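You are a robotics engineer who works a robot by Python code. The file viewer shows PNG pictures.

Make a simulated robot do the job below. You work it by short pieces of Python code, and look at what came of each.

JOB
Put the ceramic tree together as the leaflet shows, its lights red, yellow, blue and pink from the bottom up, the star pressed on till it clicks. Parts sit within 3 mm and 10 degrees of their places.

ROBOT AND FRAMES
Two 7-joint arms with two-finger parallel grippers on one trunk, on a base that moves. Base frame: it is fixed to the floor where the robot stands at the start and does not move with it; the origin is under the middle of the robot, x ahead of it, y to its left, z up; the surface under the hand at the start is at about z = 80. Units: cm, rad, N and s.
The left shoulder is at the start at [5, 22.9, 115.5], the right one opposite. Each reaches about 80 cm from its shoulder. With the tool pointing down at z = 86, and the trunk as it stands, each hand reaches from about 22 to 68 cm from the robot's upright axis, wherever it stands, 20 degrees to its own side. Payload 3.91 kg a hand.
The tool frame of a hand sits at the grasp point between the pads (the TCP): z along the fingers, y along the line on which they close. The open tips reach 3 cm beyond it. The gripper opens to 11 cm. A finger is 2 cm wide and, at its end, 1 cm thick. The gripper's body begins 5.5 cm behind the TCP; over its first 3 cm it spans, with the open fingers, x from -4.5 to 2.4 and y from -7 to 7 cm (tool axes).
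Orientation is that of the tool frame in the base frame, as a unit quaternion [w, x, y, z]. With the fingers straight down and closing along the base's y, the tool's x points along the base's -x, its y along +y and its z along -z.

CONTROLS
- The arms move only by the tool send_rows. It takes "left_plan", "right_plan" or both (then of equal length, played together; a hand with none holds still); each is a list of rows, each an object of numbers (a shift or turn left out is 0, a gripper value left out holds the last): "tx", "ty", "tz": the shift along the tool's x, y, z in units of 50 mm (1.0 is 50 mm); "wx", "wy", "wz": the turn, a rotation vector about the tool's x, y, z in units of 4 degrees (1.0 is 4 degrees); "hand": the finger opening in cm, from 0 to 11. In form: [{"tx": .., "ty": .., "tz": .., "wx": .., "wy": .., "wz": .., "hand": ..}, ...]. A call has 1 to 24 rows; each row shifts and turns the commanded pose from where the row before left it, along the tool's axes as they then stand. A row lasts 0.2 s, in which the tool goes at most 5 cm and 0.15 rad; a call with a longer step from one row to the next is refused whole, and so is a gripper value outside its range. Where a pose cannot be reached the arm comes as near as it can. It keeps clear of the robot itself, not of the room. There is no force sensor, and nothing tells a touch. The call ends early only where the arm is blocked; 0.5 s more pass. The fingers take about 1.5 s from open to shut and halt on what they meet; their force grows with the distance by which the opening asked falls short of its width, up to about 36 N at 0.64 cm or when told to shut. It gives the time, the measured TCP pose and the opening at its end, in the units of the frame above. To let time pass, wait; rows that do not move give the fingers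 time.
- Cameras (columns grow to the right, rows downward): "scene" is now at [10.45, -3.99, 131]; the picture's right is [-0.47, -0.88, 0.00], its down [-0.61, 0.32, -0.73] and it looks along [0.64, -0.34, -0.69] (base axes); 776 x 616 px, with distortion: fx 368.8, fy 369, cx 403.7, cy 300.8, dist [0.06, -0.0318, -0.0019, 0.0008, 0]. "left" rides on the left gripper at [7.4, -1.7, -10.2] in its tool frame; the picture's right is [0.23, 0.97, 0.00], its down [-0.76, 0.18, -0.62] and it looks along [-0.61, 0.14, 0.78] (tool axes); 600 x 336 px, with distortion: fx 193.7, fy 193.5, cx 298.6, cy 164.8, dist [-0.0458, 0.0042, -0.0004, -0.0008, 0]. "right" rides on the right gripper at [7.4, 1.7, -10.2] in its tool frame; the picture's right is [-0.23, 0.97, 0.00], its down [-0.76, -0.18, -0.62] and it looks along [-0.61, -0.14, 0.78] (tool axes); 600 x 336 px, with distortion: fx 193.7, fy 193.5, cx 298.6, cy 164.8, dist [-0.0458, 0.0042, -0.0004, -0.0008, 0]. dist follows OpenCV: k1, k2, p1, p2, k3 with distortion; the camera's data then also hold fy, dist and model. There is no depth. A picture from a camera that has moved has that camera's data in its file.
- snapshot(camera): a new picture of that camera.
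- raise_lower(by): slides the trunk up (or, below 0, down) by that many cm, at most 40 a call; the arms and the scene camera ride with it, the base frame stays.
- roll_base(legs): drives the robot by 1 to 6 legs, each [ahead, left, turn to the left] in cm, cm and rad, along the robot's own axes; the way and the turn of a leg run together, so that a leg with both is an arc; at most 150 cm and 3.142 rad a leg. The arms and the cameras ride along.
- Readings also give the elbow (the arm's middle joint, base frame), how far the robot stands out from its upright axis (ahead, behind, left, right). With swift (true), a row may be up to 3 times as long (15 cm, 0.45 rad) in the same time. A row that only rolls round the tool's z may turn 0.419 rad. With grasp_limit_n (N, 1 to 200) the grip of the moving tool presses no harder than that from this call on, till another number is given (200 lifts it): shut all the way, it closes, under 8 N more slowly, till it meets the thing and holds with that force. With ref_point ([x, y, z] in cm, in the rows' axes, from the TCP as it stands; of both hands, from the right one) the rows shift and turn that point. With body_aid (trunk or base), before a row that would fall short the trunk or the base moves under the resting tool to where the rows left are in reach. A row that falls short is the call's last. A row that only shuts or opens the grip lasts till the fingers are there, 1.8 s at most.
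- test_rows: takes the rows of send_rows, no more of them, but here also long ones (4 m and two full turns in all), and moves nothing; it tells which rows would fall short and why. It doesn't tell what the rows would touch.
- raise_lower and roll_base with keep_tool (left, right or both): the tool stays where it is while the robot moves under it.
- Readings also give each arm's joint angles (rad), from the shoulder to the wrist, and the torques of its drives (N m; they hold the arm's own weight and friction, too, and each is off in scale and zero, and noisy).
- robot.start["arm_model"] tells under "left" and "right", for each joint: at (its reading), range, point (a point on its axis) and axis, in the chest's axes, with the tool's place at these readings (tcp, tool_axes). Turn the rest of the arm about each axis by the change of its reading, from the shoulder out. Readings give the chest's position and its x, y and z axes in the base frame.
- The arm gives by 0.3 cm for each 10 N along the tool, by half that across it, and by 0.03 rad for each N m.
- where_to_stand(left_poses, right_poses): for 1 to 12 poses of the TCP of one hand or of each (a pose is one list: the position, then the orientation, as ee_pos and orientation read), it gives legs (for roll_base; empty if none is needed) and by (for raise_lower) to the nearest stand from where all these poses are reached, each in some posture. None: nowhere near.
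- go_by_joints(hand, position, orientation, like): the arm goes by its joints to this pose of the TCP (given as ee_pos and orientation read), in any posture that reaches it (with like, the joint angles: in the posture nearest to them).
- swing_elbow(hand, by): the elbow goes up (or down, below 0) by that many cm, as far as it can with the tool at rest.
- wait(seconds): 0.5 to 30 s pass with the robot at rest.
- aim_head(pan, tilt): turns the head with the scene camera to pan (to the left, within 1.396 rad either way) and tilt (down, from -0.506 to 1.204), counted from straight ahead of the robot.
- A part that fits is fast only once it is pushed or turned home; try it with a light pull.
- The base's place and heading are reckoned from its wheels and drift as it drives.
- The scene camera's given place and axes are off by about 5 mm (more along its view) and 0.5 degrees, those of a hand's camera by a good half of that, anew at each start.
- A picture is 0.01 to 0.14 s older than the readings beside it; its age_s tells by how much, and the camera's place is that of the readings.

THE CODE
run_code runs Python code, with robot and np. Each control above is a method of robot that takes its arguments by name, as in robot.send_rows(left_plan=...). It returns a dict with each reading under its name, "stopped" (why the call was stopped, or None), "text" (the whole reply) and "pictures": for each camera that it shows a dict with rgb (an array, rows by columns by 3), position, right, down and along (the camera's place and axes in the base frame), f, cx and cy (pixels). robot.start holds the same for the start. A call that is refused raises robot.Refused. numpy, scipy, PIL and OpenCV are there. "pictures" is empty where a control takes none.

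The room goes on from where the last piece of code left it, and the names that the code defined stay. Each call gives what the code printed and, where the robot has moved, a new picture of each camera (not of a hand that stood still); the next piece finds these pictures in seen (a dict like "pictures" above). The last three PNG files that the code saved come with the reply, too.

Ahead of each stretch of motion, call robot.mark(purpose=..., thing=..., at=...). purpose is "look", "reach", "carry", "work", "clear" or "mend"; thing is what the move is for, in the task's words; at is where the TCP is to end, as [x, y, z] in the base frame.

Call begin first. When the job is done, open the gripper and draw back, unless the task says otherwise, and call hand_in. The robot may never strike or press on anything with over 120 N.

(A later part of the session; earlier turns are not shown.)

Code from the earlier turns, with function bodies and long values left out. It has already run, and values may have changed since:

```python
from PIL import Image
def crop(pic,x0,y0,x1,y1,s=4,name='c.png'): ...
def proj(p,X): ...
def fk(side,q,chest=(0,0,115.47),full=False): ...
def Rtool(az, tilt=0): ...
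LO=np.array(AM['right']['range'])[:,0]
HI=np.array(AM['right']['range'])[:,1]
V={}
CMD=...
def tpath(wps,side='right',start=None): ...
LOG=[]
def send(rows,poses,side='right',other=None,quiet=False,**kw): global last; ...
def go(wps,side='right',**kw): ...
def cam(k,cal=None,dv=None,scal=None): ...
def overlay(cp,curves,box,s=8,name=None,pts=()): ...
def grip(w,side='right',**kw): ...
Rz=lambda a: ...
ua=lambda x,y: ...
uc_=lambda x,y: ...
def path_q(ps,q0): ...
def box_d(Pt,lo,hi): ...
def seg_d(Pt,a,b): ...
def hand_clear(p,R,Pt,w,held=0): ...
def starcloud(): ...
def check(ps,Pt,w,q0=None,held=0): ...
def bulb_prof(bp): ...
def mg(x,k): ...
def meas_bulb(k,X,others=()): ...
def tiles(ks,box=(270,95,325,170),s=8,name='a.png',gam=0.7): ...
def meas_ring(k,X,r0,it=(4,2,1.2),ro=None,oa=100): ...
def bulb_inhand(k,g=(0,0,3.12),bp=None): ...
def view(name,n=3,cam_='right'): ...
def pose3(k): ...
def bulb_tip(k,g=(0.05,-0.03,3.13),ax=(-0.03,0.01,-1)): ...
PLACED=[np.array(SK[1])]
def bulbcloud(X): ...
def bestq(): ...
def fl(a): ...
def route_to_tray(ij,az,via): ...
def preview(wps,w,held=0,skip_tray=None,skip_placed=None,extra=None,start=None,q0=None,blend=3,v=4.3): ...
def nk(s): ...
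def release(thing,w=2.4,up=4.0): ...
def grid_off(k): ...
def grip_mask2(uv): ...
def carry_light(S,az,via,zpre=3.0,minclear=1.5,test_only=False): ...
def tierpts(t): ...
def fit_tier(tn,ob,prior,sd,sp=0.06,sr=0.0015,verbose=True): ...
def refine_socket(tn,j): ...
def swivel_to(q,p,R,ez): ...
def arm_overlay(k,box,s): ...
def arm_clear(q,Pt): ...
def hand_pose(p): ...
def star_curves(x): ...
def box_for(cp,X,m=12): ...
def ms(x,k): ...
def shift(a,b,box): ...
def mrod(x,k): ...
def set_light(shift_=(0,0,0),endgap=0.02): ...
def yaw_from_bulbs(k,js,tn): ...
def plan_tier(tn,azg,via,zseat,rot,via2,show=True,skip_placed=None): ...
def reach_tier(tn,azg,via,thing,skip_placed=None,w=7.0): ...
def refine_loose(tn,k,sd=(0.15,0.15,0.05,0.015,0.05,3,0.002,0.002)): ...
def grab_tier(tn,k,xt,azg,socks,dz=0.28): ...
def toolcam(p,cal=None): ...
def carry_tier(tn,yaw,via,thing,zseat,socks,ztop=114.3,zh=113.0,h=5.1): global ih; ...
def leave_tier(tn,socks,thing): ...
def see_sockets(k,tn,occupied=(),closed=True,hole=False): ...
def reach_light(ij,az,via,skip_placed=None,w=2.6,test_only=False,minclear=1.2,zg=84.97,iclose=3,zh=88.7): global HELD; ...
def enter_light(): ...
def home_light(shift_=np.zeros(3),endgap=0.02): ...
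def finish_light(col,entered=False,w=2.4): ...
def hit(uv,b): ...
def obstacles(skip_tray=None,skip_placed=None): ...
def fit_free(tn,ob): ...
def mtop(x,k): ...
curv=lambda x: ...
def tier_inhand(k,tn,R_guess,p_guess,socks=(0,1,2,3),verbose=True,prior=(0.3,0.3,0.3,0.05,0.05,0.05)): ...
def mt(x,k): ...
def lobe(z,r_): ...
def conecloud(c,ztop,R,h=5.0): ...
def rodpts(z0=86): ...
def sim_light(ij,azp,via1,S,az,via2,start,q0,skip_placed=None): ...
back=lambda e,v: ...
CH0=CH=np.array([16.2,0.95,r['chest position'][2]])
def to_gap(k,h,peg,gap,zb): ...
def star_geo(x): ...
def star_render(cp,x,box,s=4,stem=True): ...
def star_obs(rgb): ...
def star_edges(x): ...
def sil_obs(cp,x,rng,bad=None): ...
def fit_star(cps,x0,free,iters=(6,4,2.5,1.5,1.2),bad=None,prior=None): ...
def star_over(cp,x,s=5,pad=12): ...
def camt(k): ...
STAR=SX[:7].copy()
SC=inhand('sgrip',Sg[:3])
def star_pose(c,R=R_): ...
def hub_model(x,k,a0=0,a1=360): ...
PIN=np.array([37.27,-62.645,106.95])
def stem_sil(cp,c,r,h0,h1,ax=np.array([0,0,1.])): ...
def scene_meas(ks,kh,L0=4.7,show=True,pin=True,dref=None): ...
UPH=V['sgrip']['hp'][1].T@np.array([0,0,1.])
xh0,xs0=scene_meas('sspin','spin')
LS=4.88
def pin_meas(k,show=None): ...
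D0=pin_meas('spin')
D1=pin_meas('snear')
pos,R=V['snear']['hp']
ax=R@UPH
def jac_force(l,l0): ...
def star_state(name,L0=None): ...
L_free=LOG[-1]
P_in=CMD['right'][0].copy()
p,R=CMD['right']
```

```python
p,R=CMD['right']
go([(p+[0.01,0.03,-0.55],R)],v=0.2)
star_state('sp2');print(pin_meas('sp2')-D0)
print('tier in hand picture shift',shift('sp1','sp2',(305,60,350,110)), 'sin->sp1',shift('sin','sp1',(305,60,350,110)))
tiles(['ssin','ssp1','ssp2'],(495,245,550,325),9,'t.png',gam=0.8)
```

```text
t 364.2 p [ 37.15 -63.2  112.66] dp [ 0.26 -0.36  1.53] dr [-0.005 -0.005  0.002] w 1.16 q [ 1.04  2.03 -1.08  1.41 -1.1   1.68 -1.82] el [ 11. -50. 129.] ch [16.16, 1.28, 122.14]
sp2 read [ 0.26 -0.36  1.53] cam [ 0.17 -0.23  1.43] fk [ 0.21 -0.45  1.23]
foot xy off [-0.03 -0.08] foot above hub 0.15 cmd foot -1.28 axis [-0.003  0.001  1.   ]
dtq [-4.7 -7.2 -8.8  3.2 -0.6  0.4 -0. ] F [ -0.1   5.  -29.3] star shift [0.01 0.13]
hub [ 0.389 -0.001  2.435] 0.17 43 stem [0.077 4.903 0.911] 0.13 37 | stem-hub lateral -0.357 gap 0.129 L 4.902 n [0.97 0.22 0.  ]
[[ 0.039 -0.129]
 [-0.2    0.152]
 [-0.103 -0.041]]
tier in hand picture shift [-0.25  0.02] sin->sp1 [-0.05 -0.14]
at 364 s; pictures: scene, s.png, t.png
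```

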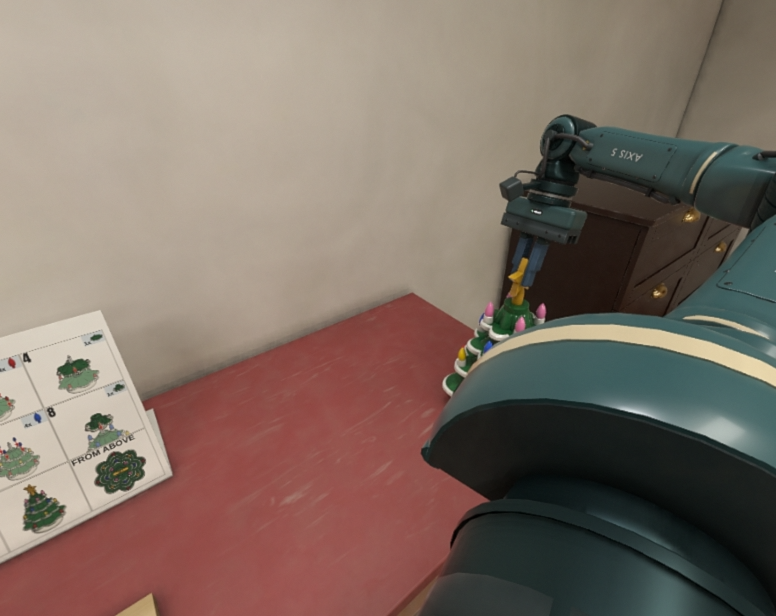

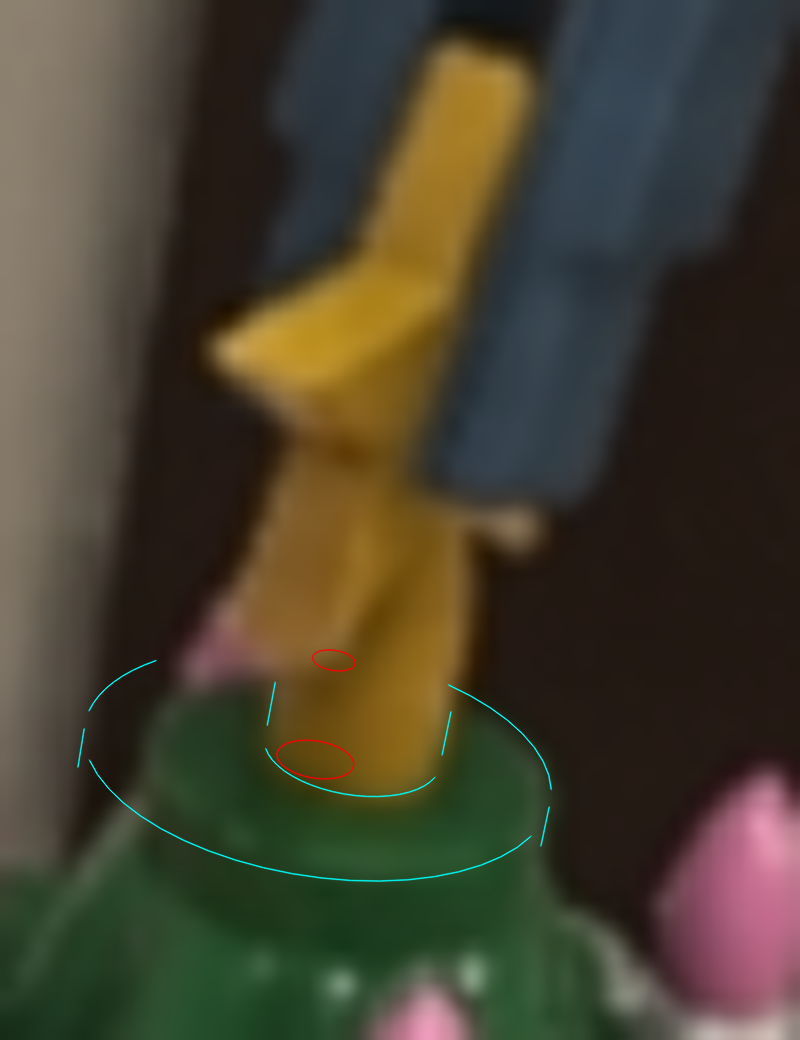

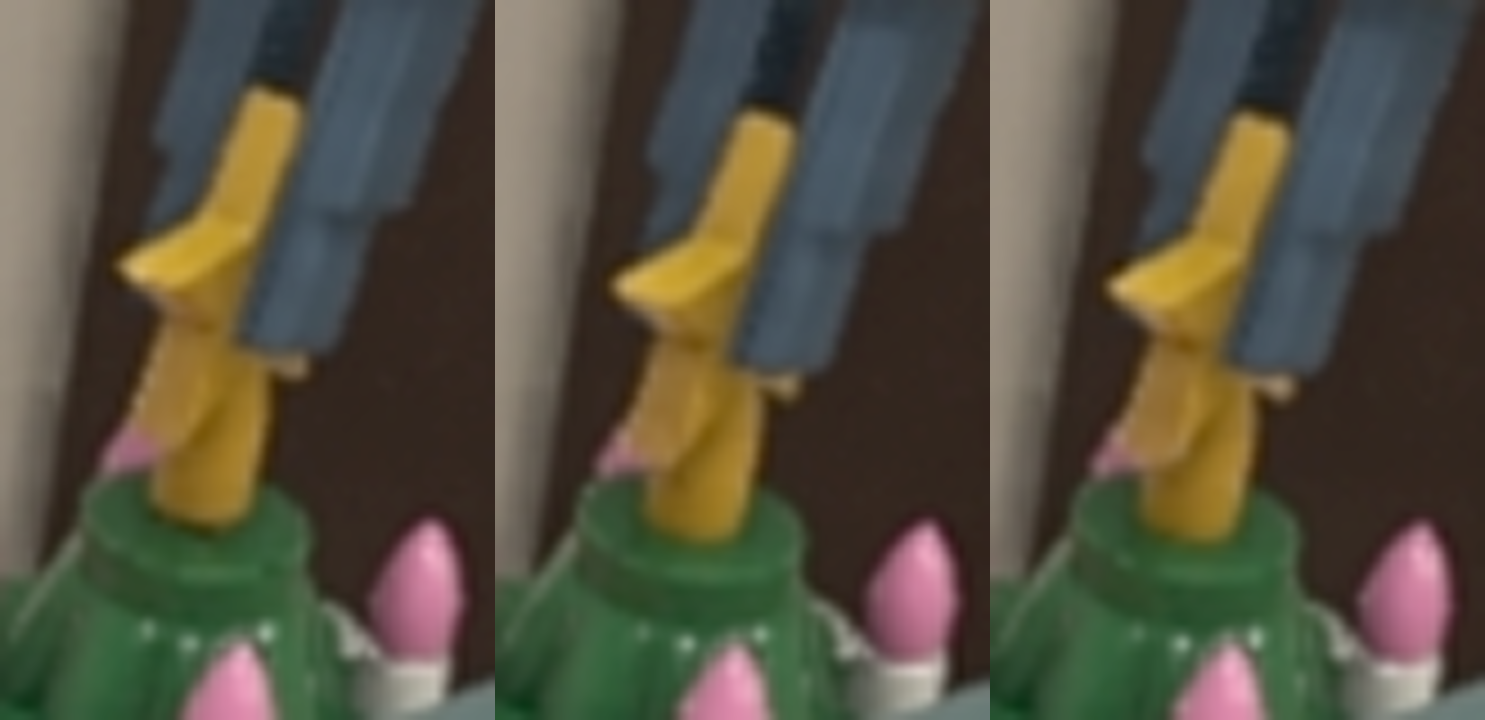

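```python
p,R=CMD['right'];print(p)
go([(np.array([P_in[0],P_in[1],112.86]),R)],v=0.4)
star_state('spull');print(pin_meas('spull')-D0)
print('tier in hand picture shift',shift('sp1','spull',(305,60,350,110)))
for a in ('ssin','ssp2','sspull'):
    print(a,'star',shift('ssp1',a,(505,260,528,292)),'tier',shift('ssp1',a,(484,300,550,318)))
tiles(['ssin','ssp1','sspull'],(495,245,550,325),9,'t.png',gam=0.8)
```

```text
[ 36.893 -62.839 111.131]
t 365.7 p [ 37.09 -63.12 112.99] dp [ 0.21 -0.25  0.13] dr [-0.01  -0.002  0.007] w 1.16 q [ 1.04  2.04 -1.06  1.42 -1.1   1.69 -1.81] el [ 11. -50. 129.] ch [16.23, 0.95, 122.05]
spull read [ 0.21 -0.25  0.13] cam [ 0.3  -0.1   0.22] fk [ 0.16 -0.2   0.18]
foot xy off [-0.04  0.01] foot above hub 0.63 cmd foot 0.45 axis [-0.002  0.008  1.   ]
dtq [-1.2 -0.2  0.2  0.2  0.4  0.6 -0. ] F [-1.   1.7 -0.2] star shift [-0.05  0.18]
hub [ 0.081 -0.102  2.141] 0.18 52 stem [0.086 4.946 0.916] 0.1 35 | stem-hub lateral -0.028 gap 0.662 L 4.844 n [0.97 0.22 0.  ]
[[-0.057  0.029]
 [-0.041 -0.051]
 [-0.084 -0.005]]
tier in hand picture shift [-0.25  0.03]
ssin star [ 0.17 -2.22] tier [ 0.08 -0.41]
ssp2 star [-0.05  0.2 ] tier [-0.04  0.01]
sspull star [ 0.52 -2.63] tier [ 0.12 -0.37]
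at 366 s; pictures: scene, right, s.png, t.png
```

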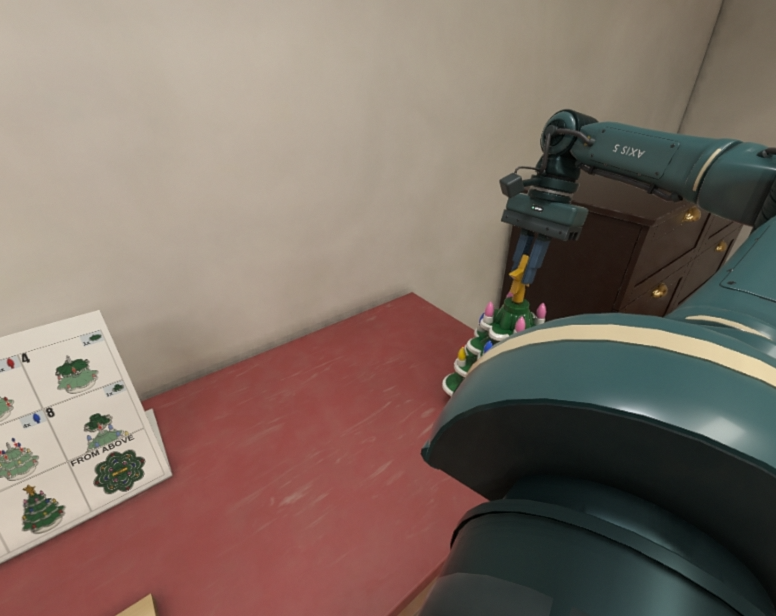

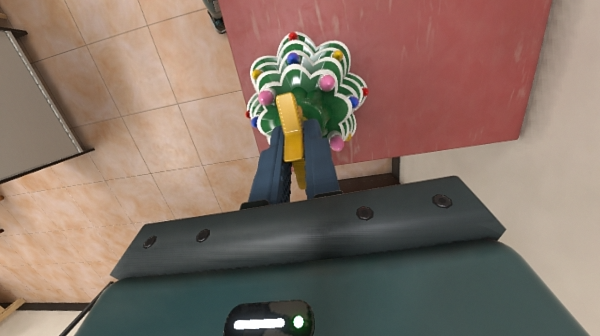

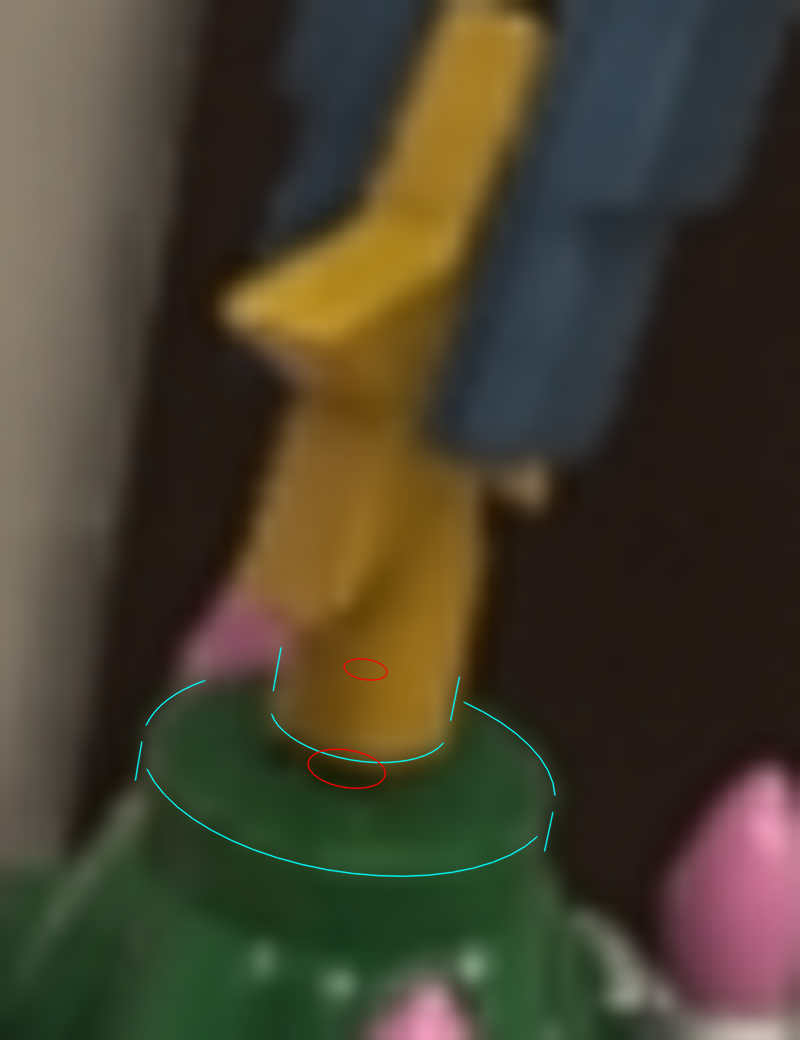

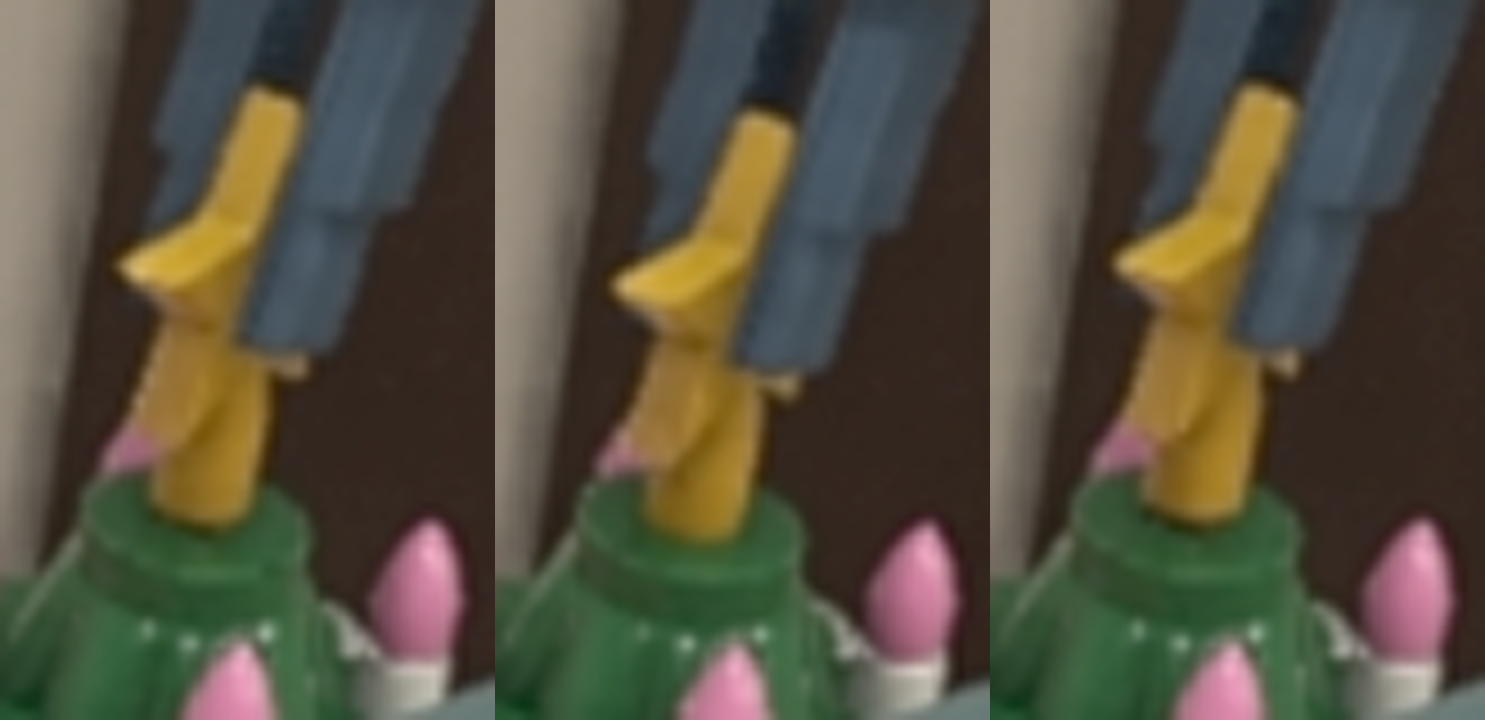

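```python
def rel_gap(a,ref='ssp1'):
    s1=shift(ref,a,(505,260,528,292));s2=shift(ref,a,(484,300,550,318));return -(s1[1]-s2[1])/5.3,s1,s2
def pstep(name,z,v=0.25,dxy=(0,0)):
    go([(np.array([P_in[0]+dxy[0],P_in[1]+dxy[1],z]),R)],v=v,quiet=True)
    view(name,3);view('s'+name,5,'scene');l=LOG[-1]
    g=rel_gap('s'+name);pos,Rh=V[name]['hp'];ft=pos+Rh@(SC-UPH*LS)
    print(name,'cmd %.2f'%z,'read',l['p'],'lag',(l['p']-l['cmd'][0]).round(2),'foot %.2f'%(ft[2]-105.7),'scene gap vs first press %.3f'%g[0],g[1],g[2],'F',jac_force(l,L_free).round(1),'w',l['w'],'slip',shift('snear',name,(281,100,303,163)))
    return g[0]
robot.mark(purpose="work",thing="star",at=fl(np.array([P_in[0],P_in[1],112.5])))
p,R=CMD['right']
go([(p+[0,0,1.9],R)],v=0.8)
view('sup',3);view('ssup',4,'scene')
scene_meas('ssup','sup',LS,dref=xh0)
pos,Rh=V['sup']['hp'];print('foot minus pin',pos+Rh@(SC-UPH*LS)-PIN,(pin_meas('sup')-D0).round(2).tolist())
crop(V['ssup'],490,235,555,325,11,'t.png')
```

```text
t 366.8 p [ 37.1  -63.1  114.96] dp [ 0.22 -0.23  0.2 ] dr [-0.001 -0.     0.007] w 1.16 q [ 1.02  2.03 -0.99  1.4  -1.1   1.75 -1.8 ] el [ 12. -50. 130.] ch [16.21, 0.97, 122.05]
hub [ 0.077 -0.051  2.136] 0.12 52 stem [0.086 4.975 0.943] 0.05 34 | stem-hub lateral -0.042 gap 2.555 L 4.924 n [0.97 0.22 0.  ]
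foot minus pin [-0.063  0.047  1.349] [[-0.06, 0.01], [-0.09, -0.02], [-0.17, 0.13]]
at 367 s; pictures: scene, right, s.png, t.png
```

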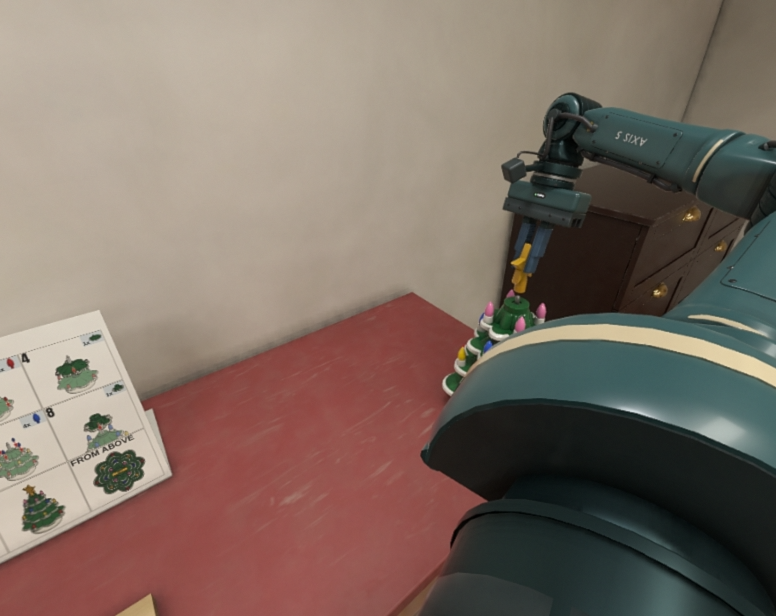

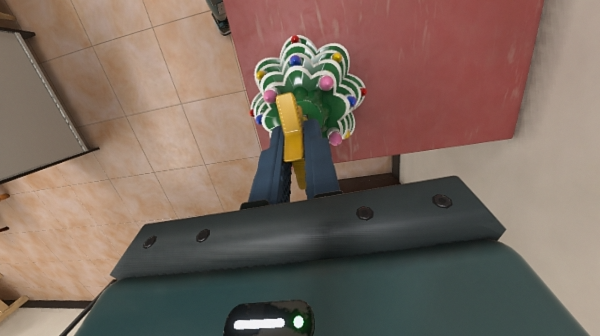

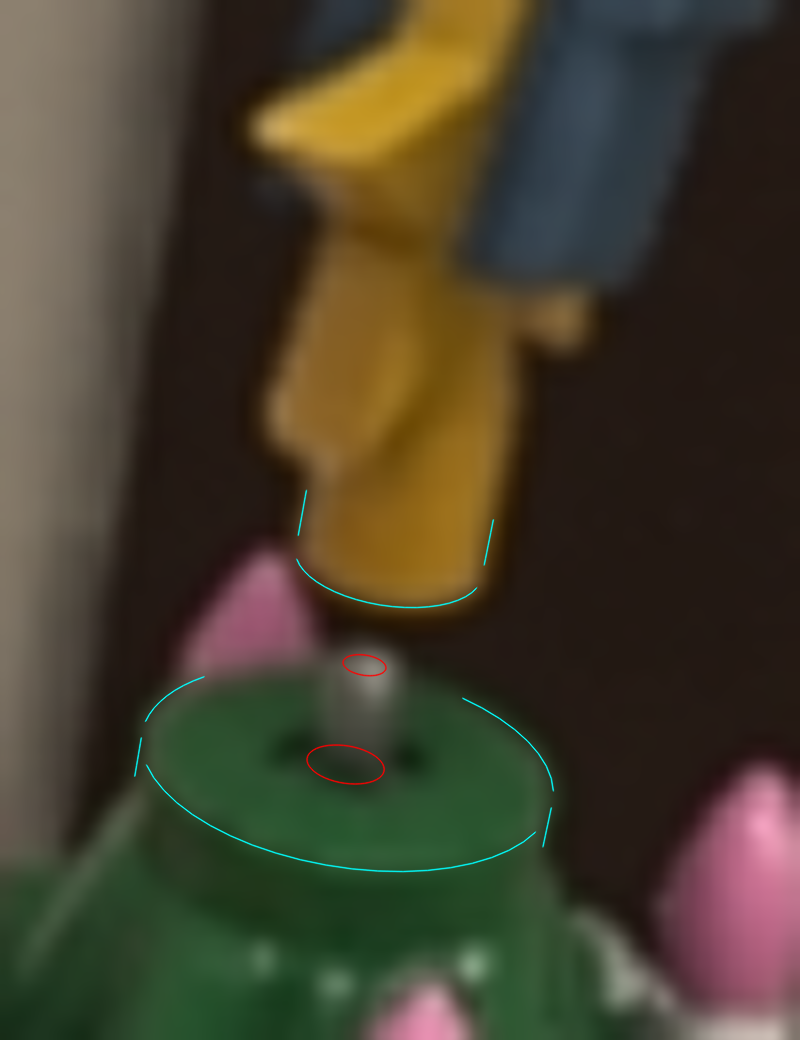

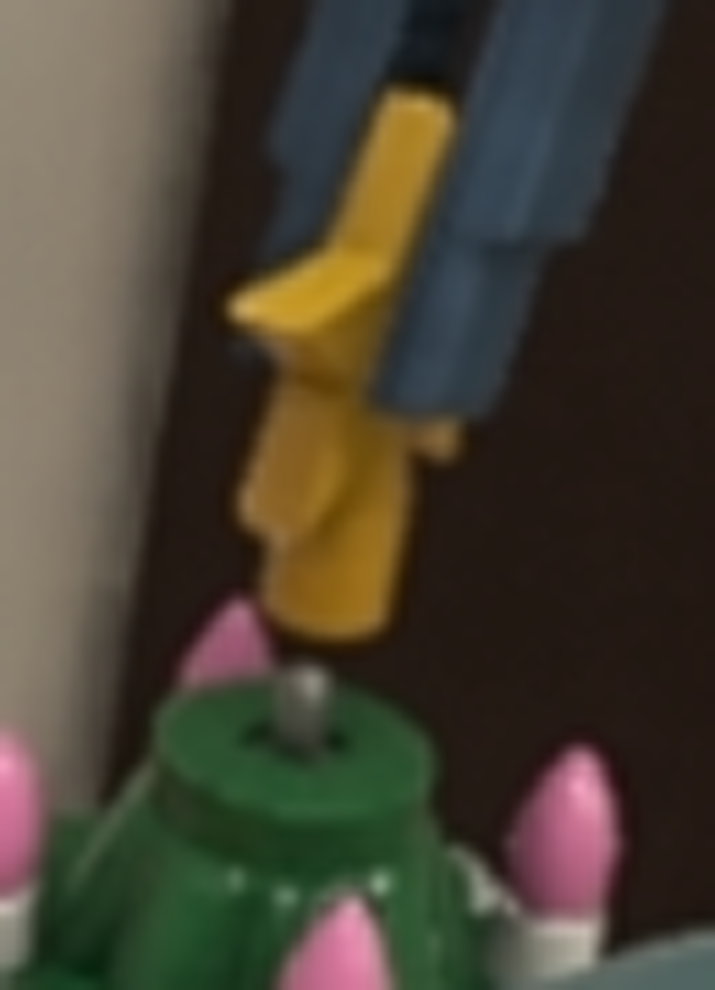

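```python
g0=pstep('q0',112.75,v=0.6)
l=LOG[-1];assert l['p'][2]-112.75<0.35
L_free=l
for nm,z in (('q1',112.5),('q2',112.28),('q3',112.05)):
    pstep(nm,z)
tiles(['sq0','sq1','sq2','sq3','ssp1'],(503,275,535,315),10,'t.png',gam=0.8)
```

```text
q0 cmd 112.75 read [ 37.17 -63.06 112.88] lag [ 0.29 -0.19  0.13] foot 0.51 scene gap vs first press 0.398 [ 0.11 -2.49] [-0.02 -0.38] F [ 1.5  1.  -1.1] w 1.16 slip [-0.07  0.17]
q1 cmd 112.50 read [ 37.08 -63.06 112.76] lag [ 0.2  -0.19  0.26] foot 0.36 scene gap vs first press 0.177 [ 0.07 -1.26] [ 0.05 -0.32] F [-2.3  1.6  0.1] w 1.16 slip [-0.07  0.19]
q2 cmd 112.28 read [ 37.13 -63.02 112.69] lag [ 0.25 -0.15  0.41] foot 0.23 scene gap vs first press 0.023 [-0.01 -0.33] [ 0.02 -0.21] F [-1.2  0.7 -2.9] w 1.16 slip [-0.09  0.19]
q3 cmd 112.05 read [ 37.14 -63.04 112.65] lag [ 0.26 -0.17  0.6 ] foot 0.18 scene gap vs first press 0.009 [-0.16 -0.25] [-0.1 -0.2] F [-0.8  2.3 -8.5] w 1.16 slip [-0.06  0.22]
at 370 s; pictures: scene, right, t.png
```

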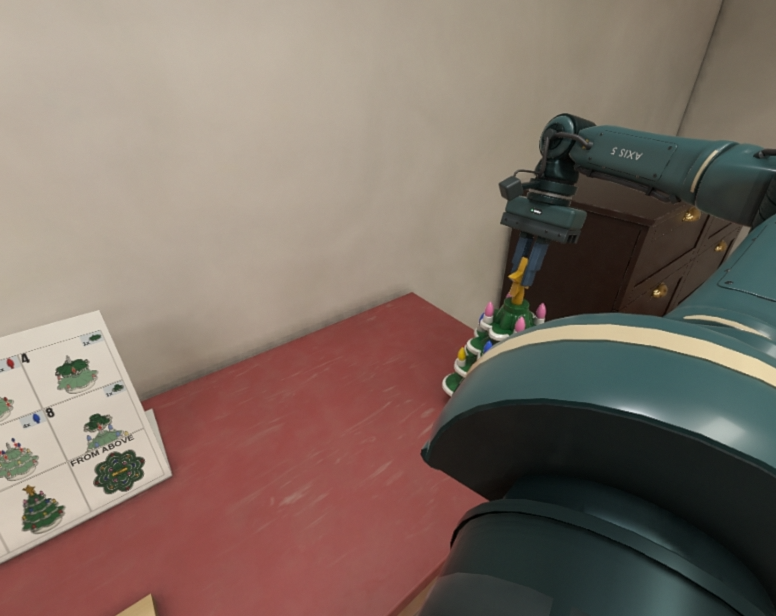

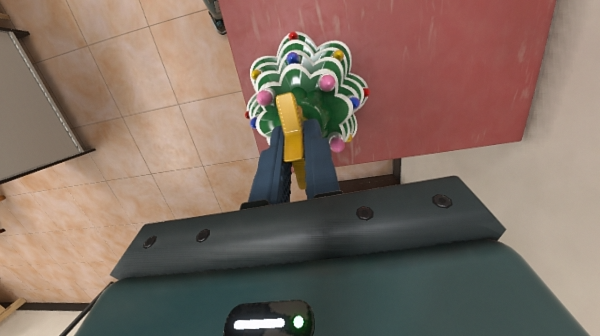

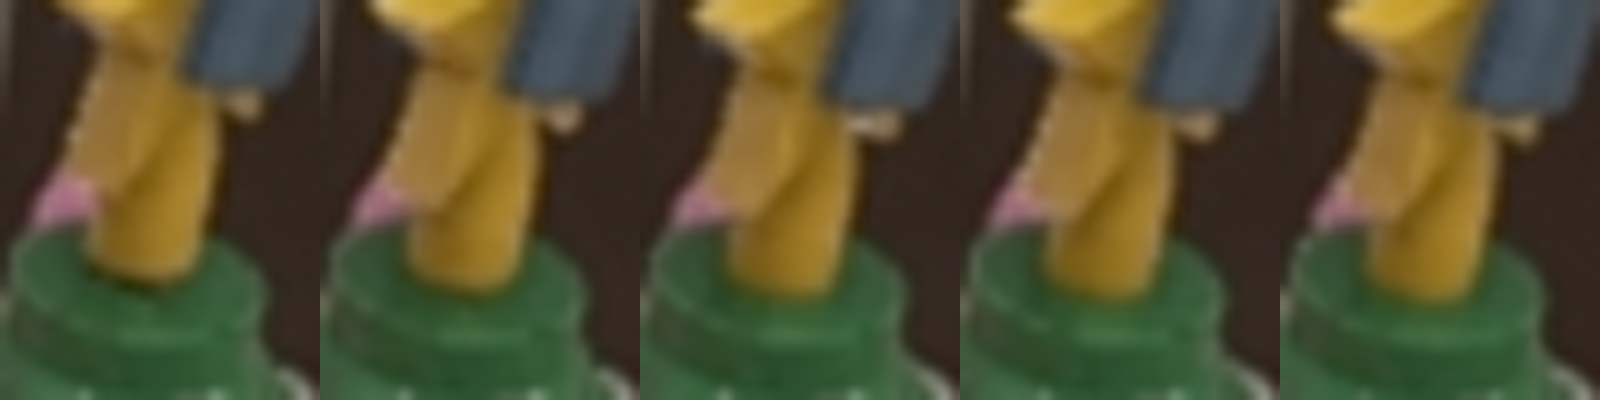

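```python
pstep('q4',111.1,v=0.3)
pstep('q5',112.42,v=0.35)
pstep('q6',112.60,v=0.1)
tiles(['sq3','sq4','sq5','sq6','sq1'],(503,275,535,315),10,'t.png',gam=0.8)
```

```text
q4 cmd 111.10 read [ 37.13 -63.04 112.65] lag [ 0.25 -0.17  1.55] foot 0.18 scene gap vs first press -0.023 [-0.22  0.19] [-0.16  0.07] F [ -1.7   4.1 -28.1] w 1.16 slip [-0.01  0.26]
q5 cmd 112.42 read [ 37.15 -63.04 112.65] lag [ 0.27 -0.17  0.23] foot 0.21 scene gap vs first press 0.009 [-0.18 -0.46] [-0.13 -0.41] F [-0.8  2.1  3.7] w 1.16 slip [-0.02  0.29]
q6 cmd 112.60 read [ 37.15 -63.04 112.65] lag [ 0.27 -0.17  0.05] foot 0.23 scene gap vs first press 0.004 [-0.24 -0.41] [-0.1  -0.39] F [-0.1  1.6  7.9] w 1.16 slip [-0.07  0.26]
at 373 s; pictures: scene, t.png
```

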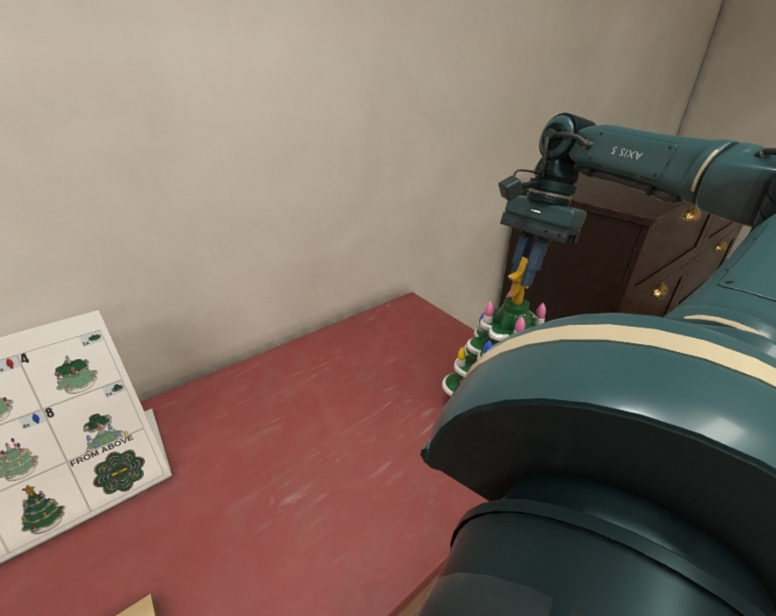

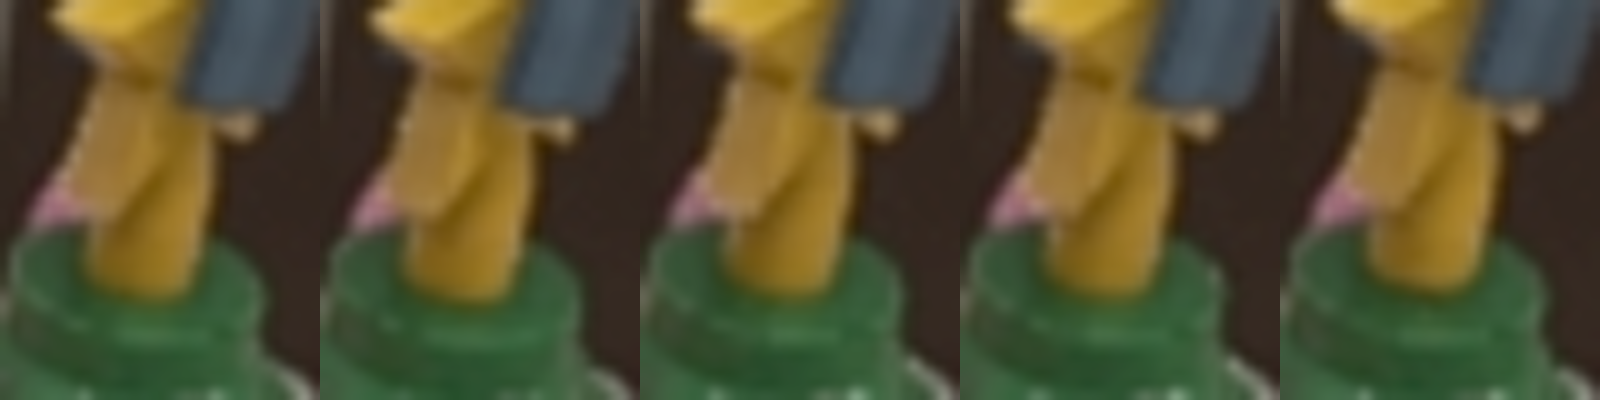

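```python
for k in ('spin','snear','sin','sp1','sp2','spull','sup','q0','q1','q2','q3','q4','q5','q6'):
    l=V[k]['log'];print(k,'cmd z %.2f'%l['cmd'][0][2],'read z %.2f'%l['p'][2],'fk z %.3f'%fk('right',l['q'],CH0)[0][2],'tq',l['tq'].round(1),'F',jac_force(l,V['q0']['log']).round(1))
for a in ('ssin','sspull','sq0','sq1','sq2','sq3','sq4','sq5','sq6'): print(a,round(float(rel_gap(a,'sq3')[0]),3))
```

```text
spin cmd z 115.83 read z 116.13 fk z 116.097 tq [ 1.7  9.5  7.1 -1.   0.2  0.1  0.1] F [-1.5 -0.7  1.5]
snear cmd z 114.03 read z 114.32 fk z 114.243 tq [ 2.1  9.5  6.8 -1.3  0.3  0.1  0. ] F [-1.6 -0.9  1.4]
sin cmd z 112.78 read z 112.92 fk z 112.880 tq [ 2.1  9.4  6.6 -1.4  0.3  0.1  0.1] F [-1.5 -1.   1. ]
sp1 cmd z 111.68 read z 112.66 fk z 112.455 tq [-0.8  5.8  0.8  0.7 -0.2  0.4 -0. ] F [ -3.    2.  -16.5]
sp2 cmd z 111.13 read z 112.66 fk z 112.362 tq [-2.6  2.2 -2.2  1.7 -0.2  0.6  0. ] F [ -1.6   4.  -28.2]
spull cmd z 112.86 read z 112.99 fk z 113.041 tq [ 0.9  9.3  6.8 -1.3  0.7  0.7  0. ] F [-2.6  0.7  0.8]
sup cmd z 114.76 read z 114.96 fk z 114.985 tq [ 1.5  9.   7.  -1.5  0.2  0.1  0. ] F [-1.  -1.3  0.4]
q0 cmd z 112.75 read z 112.88 fk z 112.966 tq [ 1.3  8.2  7.3 -1.1  0.4  0.2  0.1] F [0. 0. 0.]
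q1 cmd z 112.50 read z 112.76 fk z 112.717 tq [ 1.8  9.1  6.1 -0.5  0.8  0.4 -0. ] F [-2.3  1.6  0.1]
q2 cmd z 112.28 read z 112.69 fk z 112.556 tq [ 0.9  8.   5.9 -0.8  0.4  0.4  0. ] F [-1.2  0.7 -2.9]
q3 cmd z 112.05 read z 112.65 fk z 112.510 tq [ 0.2  6.3  4.1 -0.1  0.7  0.5 -0. ] F [-0.8  2.3 -8.5]
q4 cmd z 111.10 read z 112.65 fk z 112.361 tq [-2.   2.3 -2.6  1.9 -0.1  0.4 -0. ] F [ -1.7   4.1 -28.1]
q5 cmd z 112.42 read z 112.65 fk z 112.589 tq [ 1.7  9.   8.1 -0.8  1.2  0.4  0.1] F [-0.8  2.1  3.7]
q6 cmd z 112.60 read z 112.65 fk z 112.635 tq [ 2.2  9.6  9.7 -1.2  1.2  0.5  0. ] F [-0.1  1.6  7.9]
ssin 0.328
sspull 0.421
sq0 0.391
sq1 0.166
sq2 0.009
sq3 -0.004
sq4 -0.032
sq5 -0.004
sq6 -0.009
at 373 s; pictures: none, as the robot has not moved
```

```python
view('sq7',3,'scene');g=rel_gap('sq7','sq3')[0];print('still held, gap',g);assert g<0.07
pstep('q8',112.3,v=0.15)
p,R=CMD['right']
pend=p+[3,4,13]
robot.mark(purpose="clear",thing="star",at=fl(pend))
grip(4.0)
view('srel',3);view('ssrel',5,'scene')
print('gap after release',shift('sq3','ssrel',(508,278,524,300)),shift('sq3','ssrel',(484,300,550,318)))
tiles(['sq8','ssrel'],(490,240,555,325),11,'t.png',gam=0.8)
crop(V['srel'],230,30,380,200,6,'s.png')
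```

```text
still held, gap -0.005660377358490566
q8 cmd 112.30 read [ 37.15 -63.03 112.65] lag [ 0.27 -0.16  0.35] foot 0.21 scene gap vs first press -0.006 [-0.19 -0.21] [-0.08 -0.24] F [-0.4  2.2  0.3] w 1.16 slip [-0.09  0.28]
t 374.3 p [ 37.02 -62.89 112.52] dp [ 0.14 -0.02  0.22] dr [-0.003 -0.001  0.004] w 3.96 q [ 1.03  2.04 -1.07  1.43 -1.09  1.67 -1.82] el [ 11. -51. 129.] ch [16.28, 0.94, 122.05]
gap after release [ 0.14 -0.17] [ 0.23 -0.1 ]
at 374 s; pictures: scene, right, t.png, s.png
```

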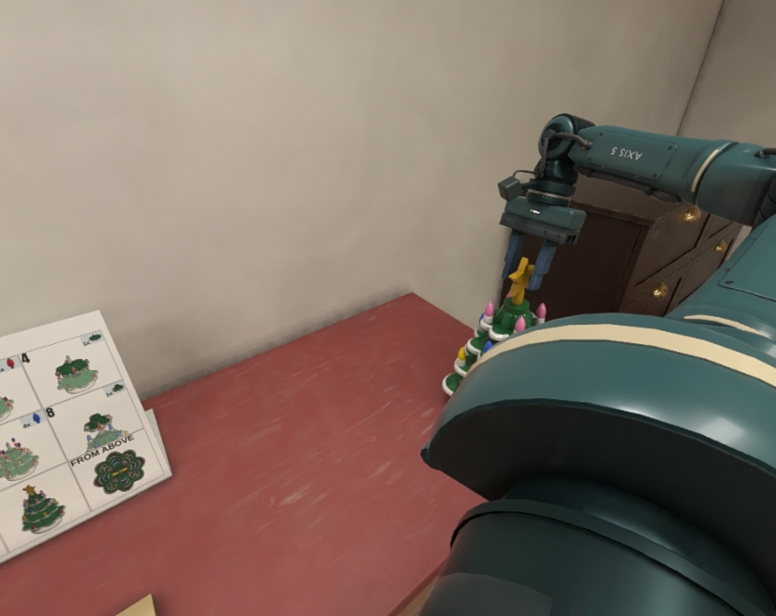

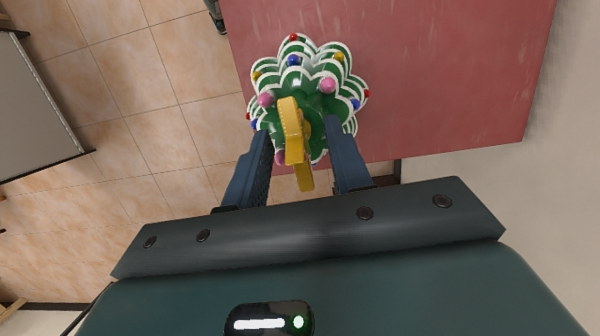

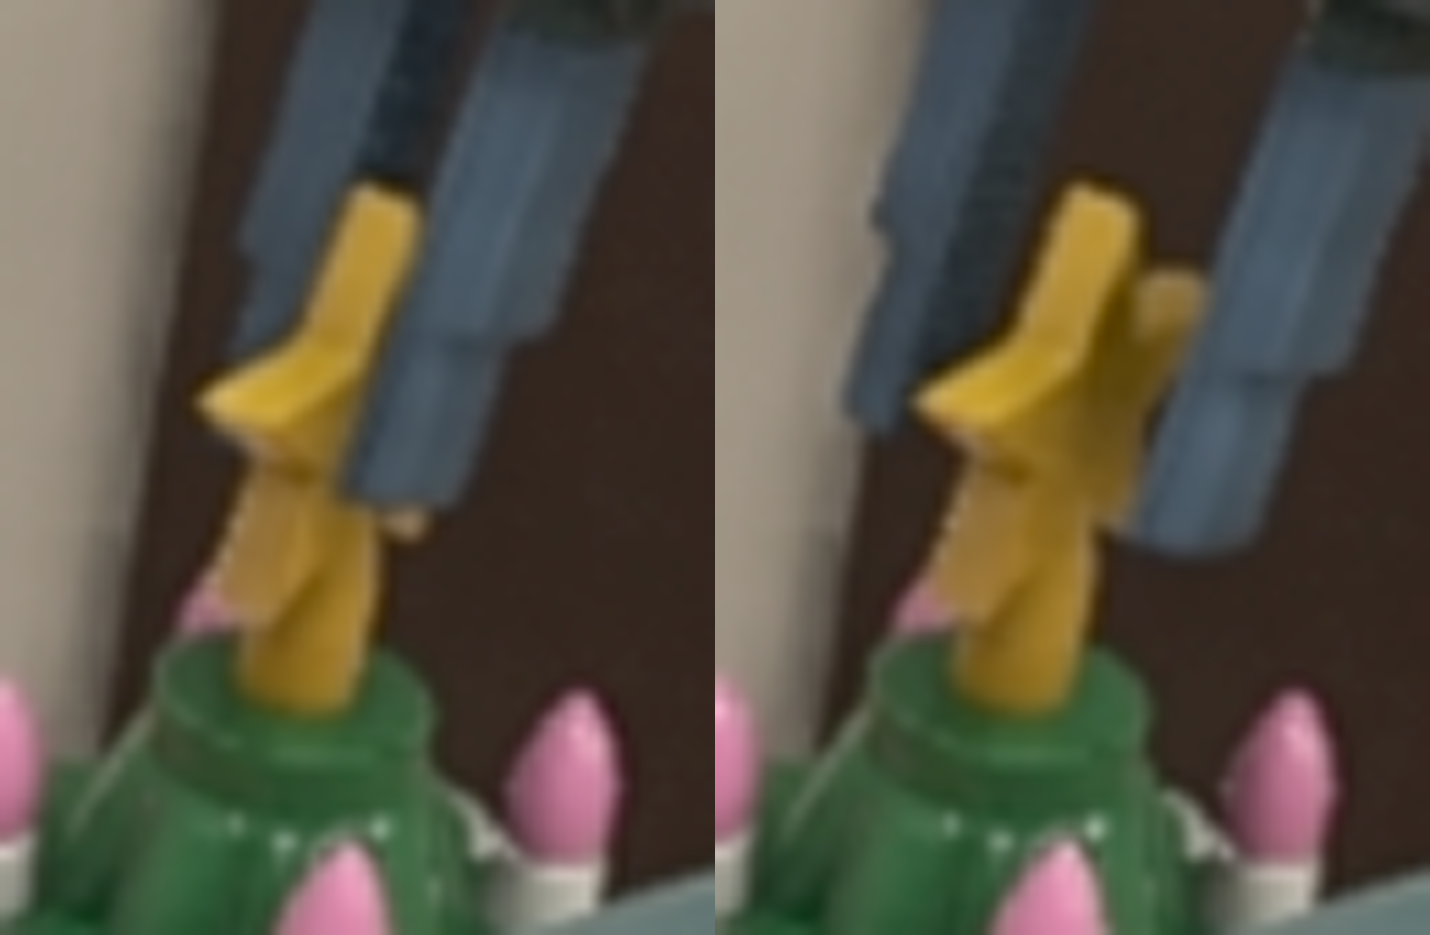

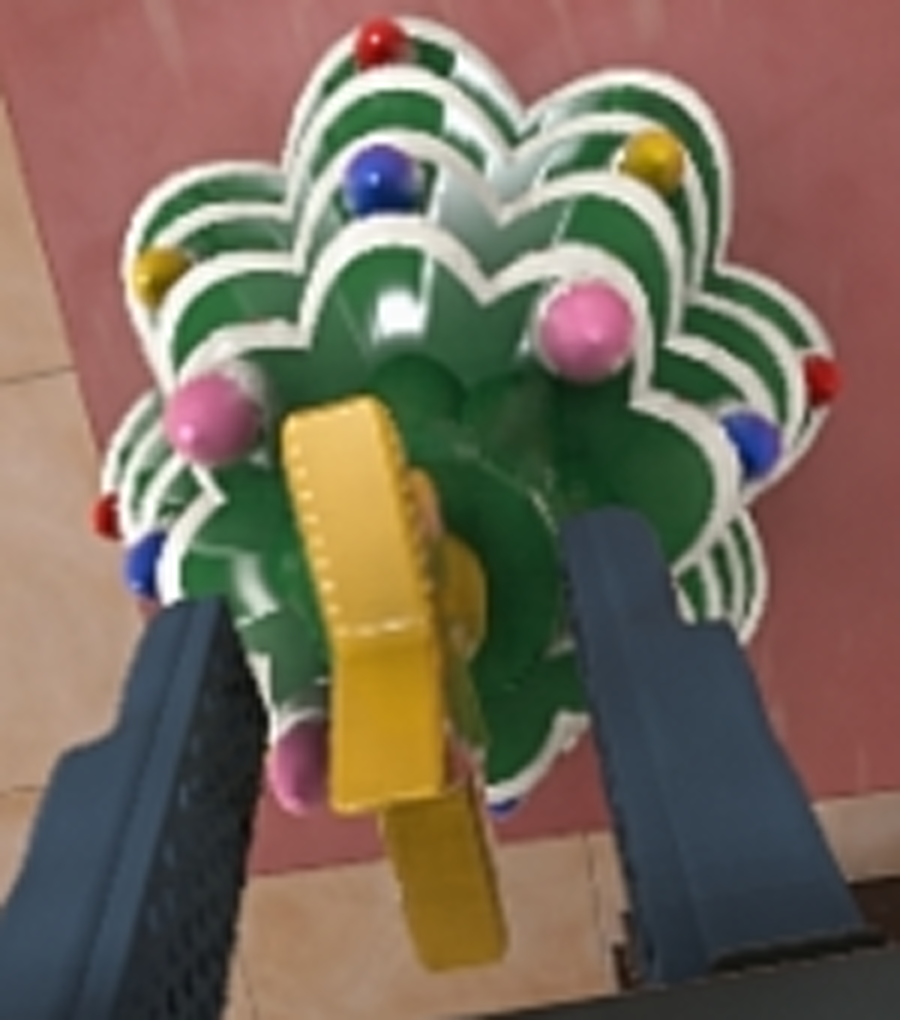

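```python
STAR=np.r_[37.27,-62.64,110.75,73.9,STAR[4:7]];STAR_IN_TRAY=True
p,R=CMD['right']
for d,tl in ((10,15),(12,15),(12,8),(13,0)):
    pe=p-d*R[:,2];W=[(p-6*R[:,2],R),(pe,Rtool(73.6,tl))]
    print(d,tl,pe.round(1));r_=preview(W,4.0);print(tpath(W))
print(LO,HI)
```

```text
10 15 [ 36.2 -65.4 122. ]
4 rows; {'fing': 1.2, 'fing2': 1.2, 'body': 4.8, 'cam': 8.8, 'wrist': 7.1, 'arm': 14.7} q_end [ 0.87  1.97 -0.66  1.16 -1.16  1.98 -1.86] margin 0.02
every row is in reach
12 15 [ 36.  -65.8 123.9]
5 rows; {'fing': 1.2, 'fing2': 1.2, 'body': 4.8, 'cam': 8.8, 'wrist': 7.0, 'arm': 14.7} q_end [ 0.79  1.96 -0.53  1.08 -1.19  2.04 -1.88] margin -0.04
every row is in reach
12 8 [ 36.  -65.8 123.9]
5 rows; {'fing': 1.2, 'fing2': 1.2, 'body': 4.8, 'cam': 8.8, 'wrist': 7.0, 'arm': 14.7} q_end [ 0.8   2.   -0.56  1.19 -1.24  1.98 -1.85] margin 0.03
every row is in reach
13 0 [ 35.9 -66.1 124.9]
5 rows; {'fing': 1.2, 'fing2': 1.2, 'body': 4.9, 'cam': 8.9, 'wrist': 7.1, 'arm': 14.8} q_end [ 0.77  2.05 -0.54  1.28 -1.31  1.93 -1.83] margin 0.08
every row is in reach
[-1.152 -0.401 -2.566  0.035 -2.862 -2.007 -3.002] [2.967 2.566 2.566 2.513 2.862 2.007 3.002]
at 374 s; pictures: scene
```

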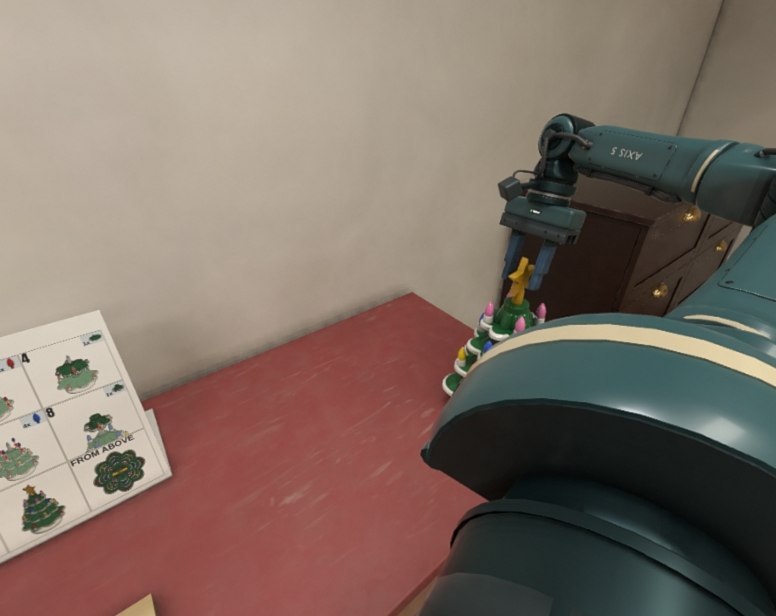

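```python
CT=np.array([6.96,1.74,-9.77])
for az in (73.6,50,30,10):
  for tl in (12,):
    Re=Rtool(az,tl);c=np.array([37.27,-62.64,136.5]);pe=c-Re@CT
    W=[(p-7*R[:,2],R),(pe,Re)]
    print(az,tl,pe.round(1));r_=preview(W,4.0,blend=1.5)
```

```text
73.6 12 [ 34.3 -66.7 125.5]
5 rows; {'fing': 1.2, 'fing2': 1.2, 'body': 4.9, 'cam': 8.9, 'wrist': 7.1, 'arm': 14.8} q_end [ 0.75  2.   -0.51  1.06 -1.22  2.06 -1.93] margin -0.05
50 12 [ 32.9 -65.2 125.5]
6 rows; {'fing': 1.2, 'fing2': 1.2, 'body': 4.9, 'cam': 8.9, 'wrist': 7.1, 'arm': 14.8} q_end [ 0.89  2.13 -0.69  1.24 -1.09  1.92 -1.49] margin 0.08
30 12 [ 32.3 -63.5 125.5]
9 rows; {'fing': 1.2, 'fing2': 1.2, 'body': 4.9, 'cam': 8.9, 'wrist': 7.1, 'arm': 14.8} q_end [ 0.93  2.25 -0.78  1.39 -1.03  1.8  -1.11] margin 0.13
10 12 [ 32.3 -61.8 125.5]
12 rows; {'fing': 1.2, 'fing2': 1.2, 'body': 4.9, 'cam': 8.9, 'wrist': 7.1, 'arm': 14.8} q_end [ 0.93  2.35 -0.81  1.54 -0.98  1.68 -0.73] margin 0.13
at 374 s; pictures: none, as the robot has not moved
```

```python
Re=Rtool(45,13);pe=np.array([37.27,-62.64,137.0])-Re@CT
W=[(p-7*R[:,2],R),(pe,Re)]
rows,ps,m,q=preview(W,4.0,blend=1.5,v=3.0);print(tpath(W))
assert min(v[0] for v in m.values())>1.0
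robot.mark(purpose="clear",thing="star",at=fl(pe))
for r_ in rows: r_['hand']=9.0
send(rows,ps)
view('fin',5);view('sfin',5,'scene')
cp=dict(cam('fin'),mask=False);uv=proj(cp,np.array([37.27,-62.64,95]))[0];u,v=int(uv[0]),int(uv[1]);print(uv)
Image.fromarray(overlay(dict(cp,rgb=(255*(cp['rgb']/255.)**0.8).astype(np.uint8)),[],(u-65,v-65,u+65,v+65),8)).save('s.png')
crop(V['sfin'],430,240,570,410,7,'t.png')
```

```text
8 rows; {'fing': 1.2, 'fing2': 1.2, 'body': 4.9, 'cam': 8.9, 'wrist': 7.1, 'arm': 14.8} q_end [ 0.9   2.16 -0.7   1.26 -1.06  1.9  -1.39] margin 0.10
every row is in reach
t 376.4 p [ 33.1  -64.82 126.12] dp [ 0.3  -0.17  0.21] dr [-0.005 -0.003  0.008] w 8.91 q [ 0.72  2.26 -0.75  1.24 -0.89  1.79 -1.49] el [ 10. -47. 137.] ch [16.14, 0.85, 121.93]
[307.62  72.71]
at 376 s; pictures: scene, right, s.png, t.png
```

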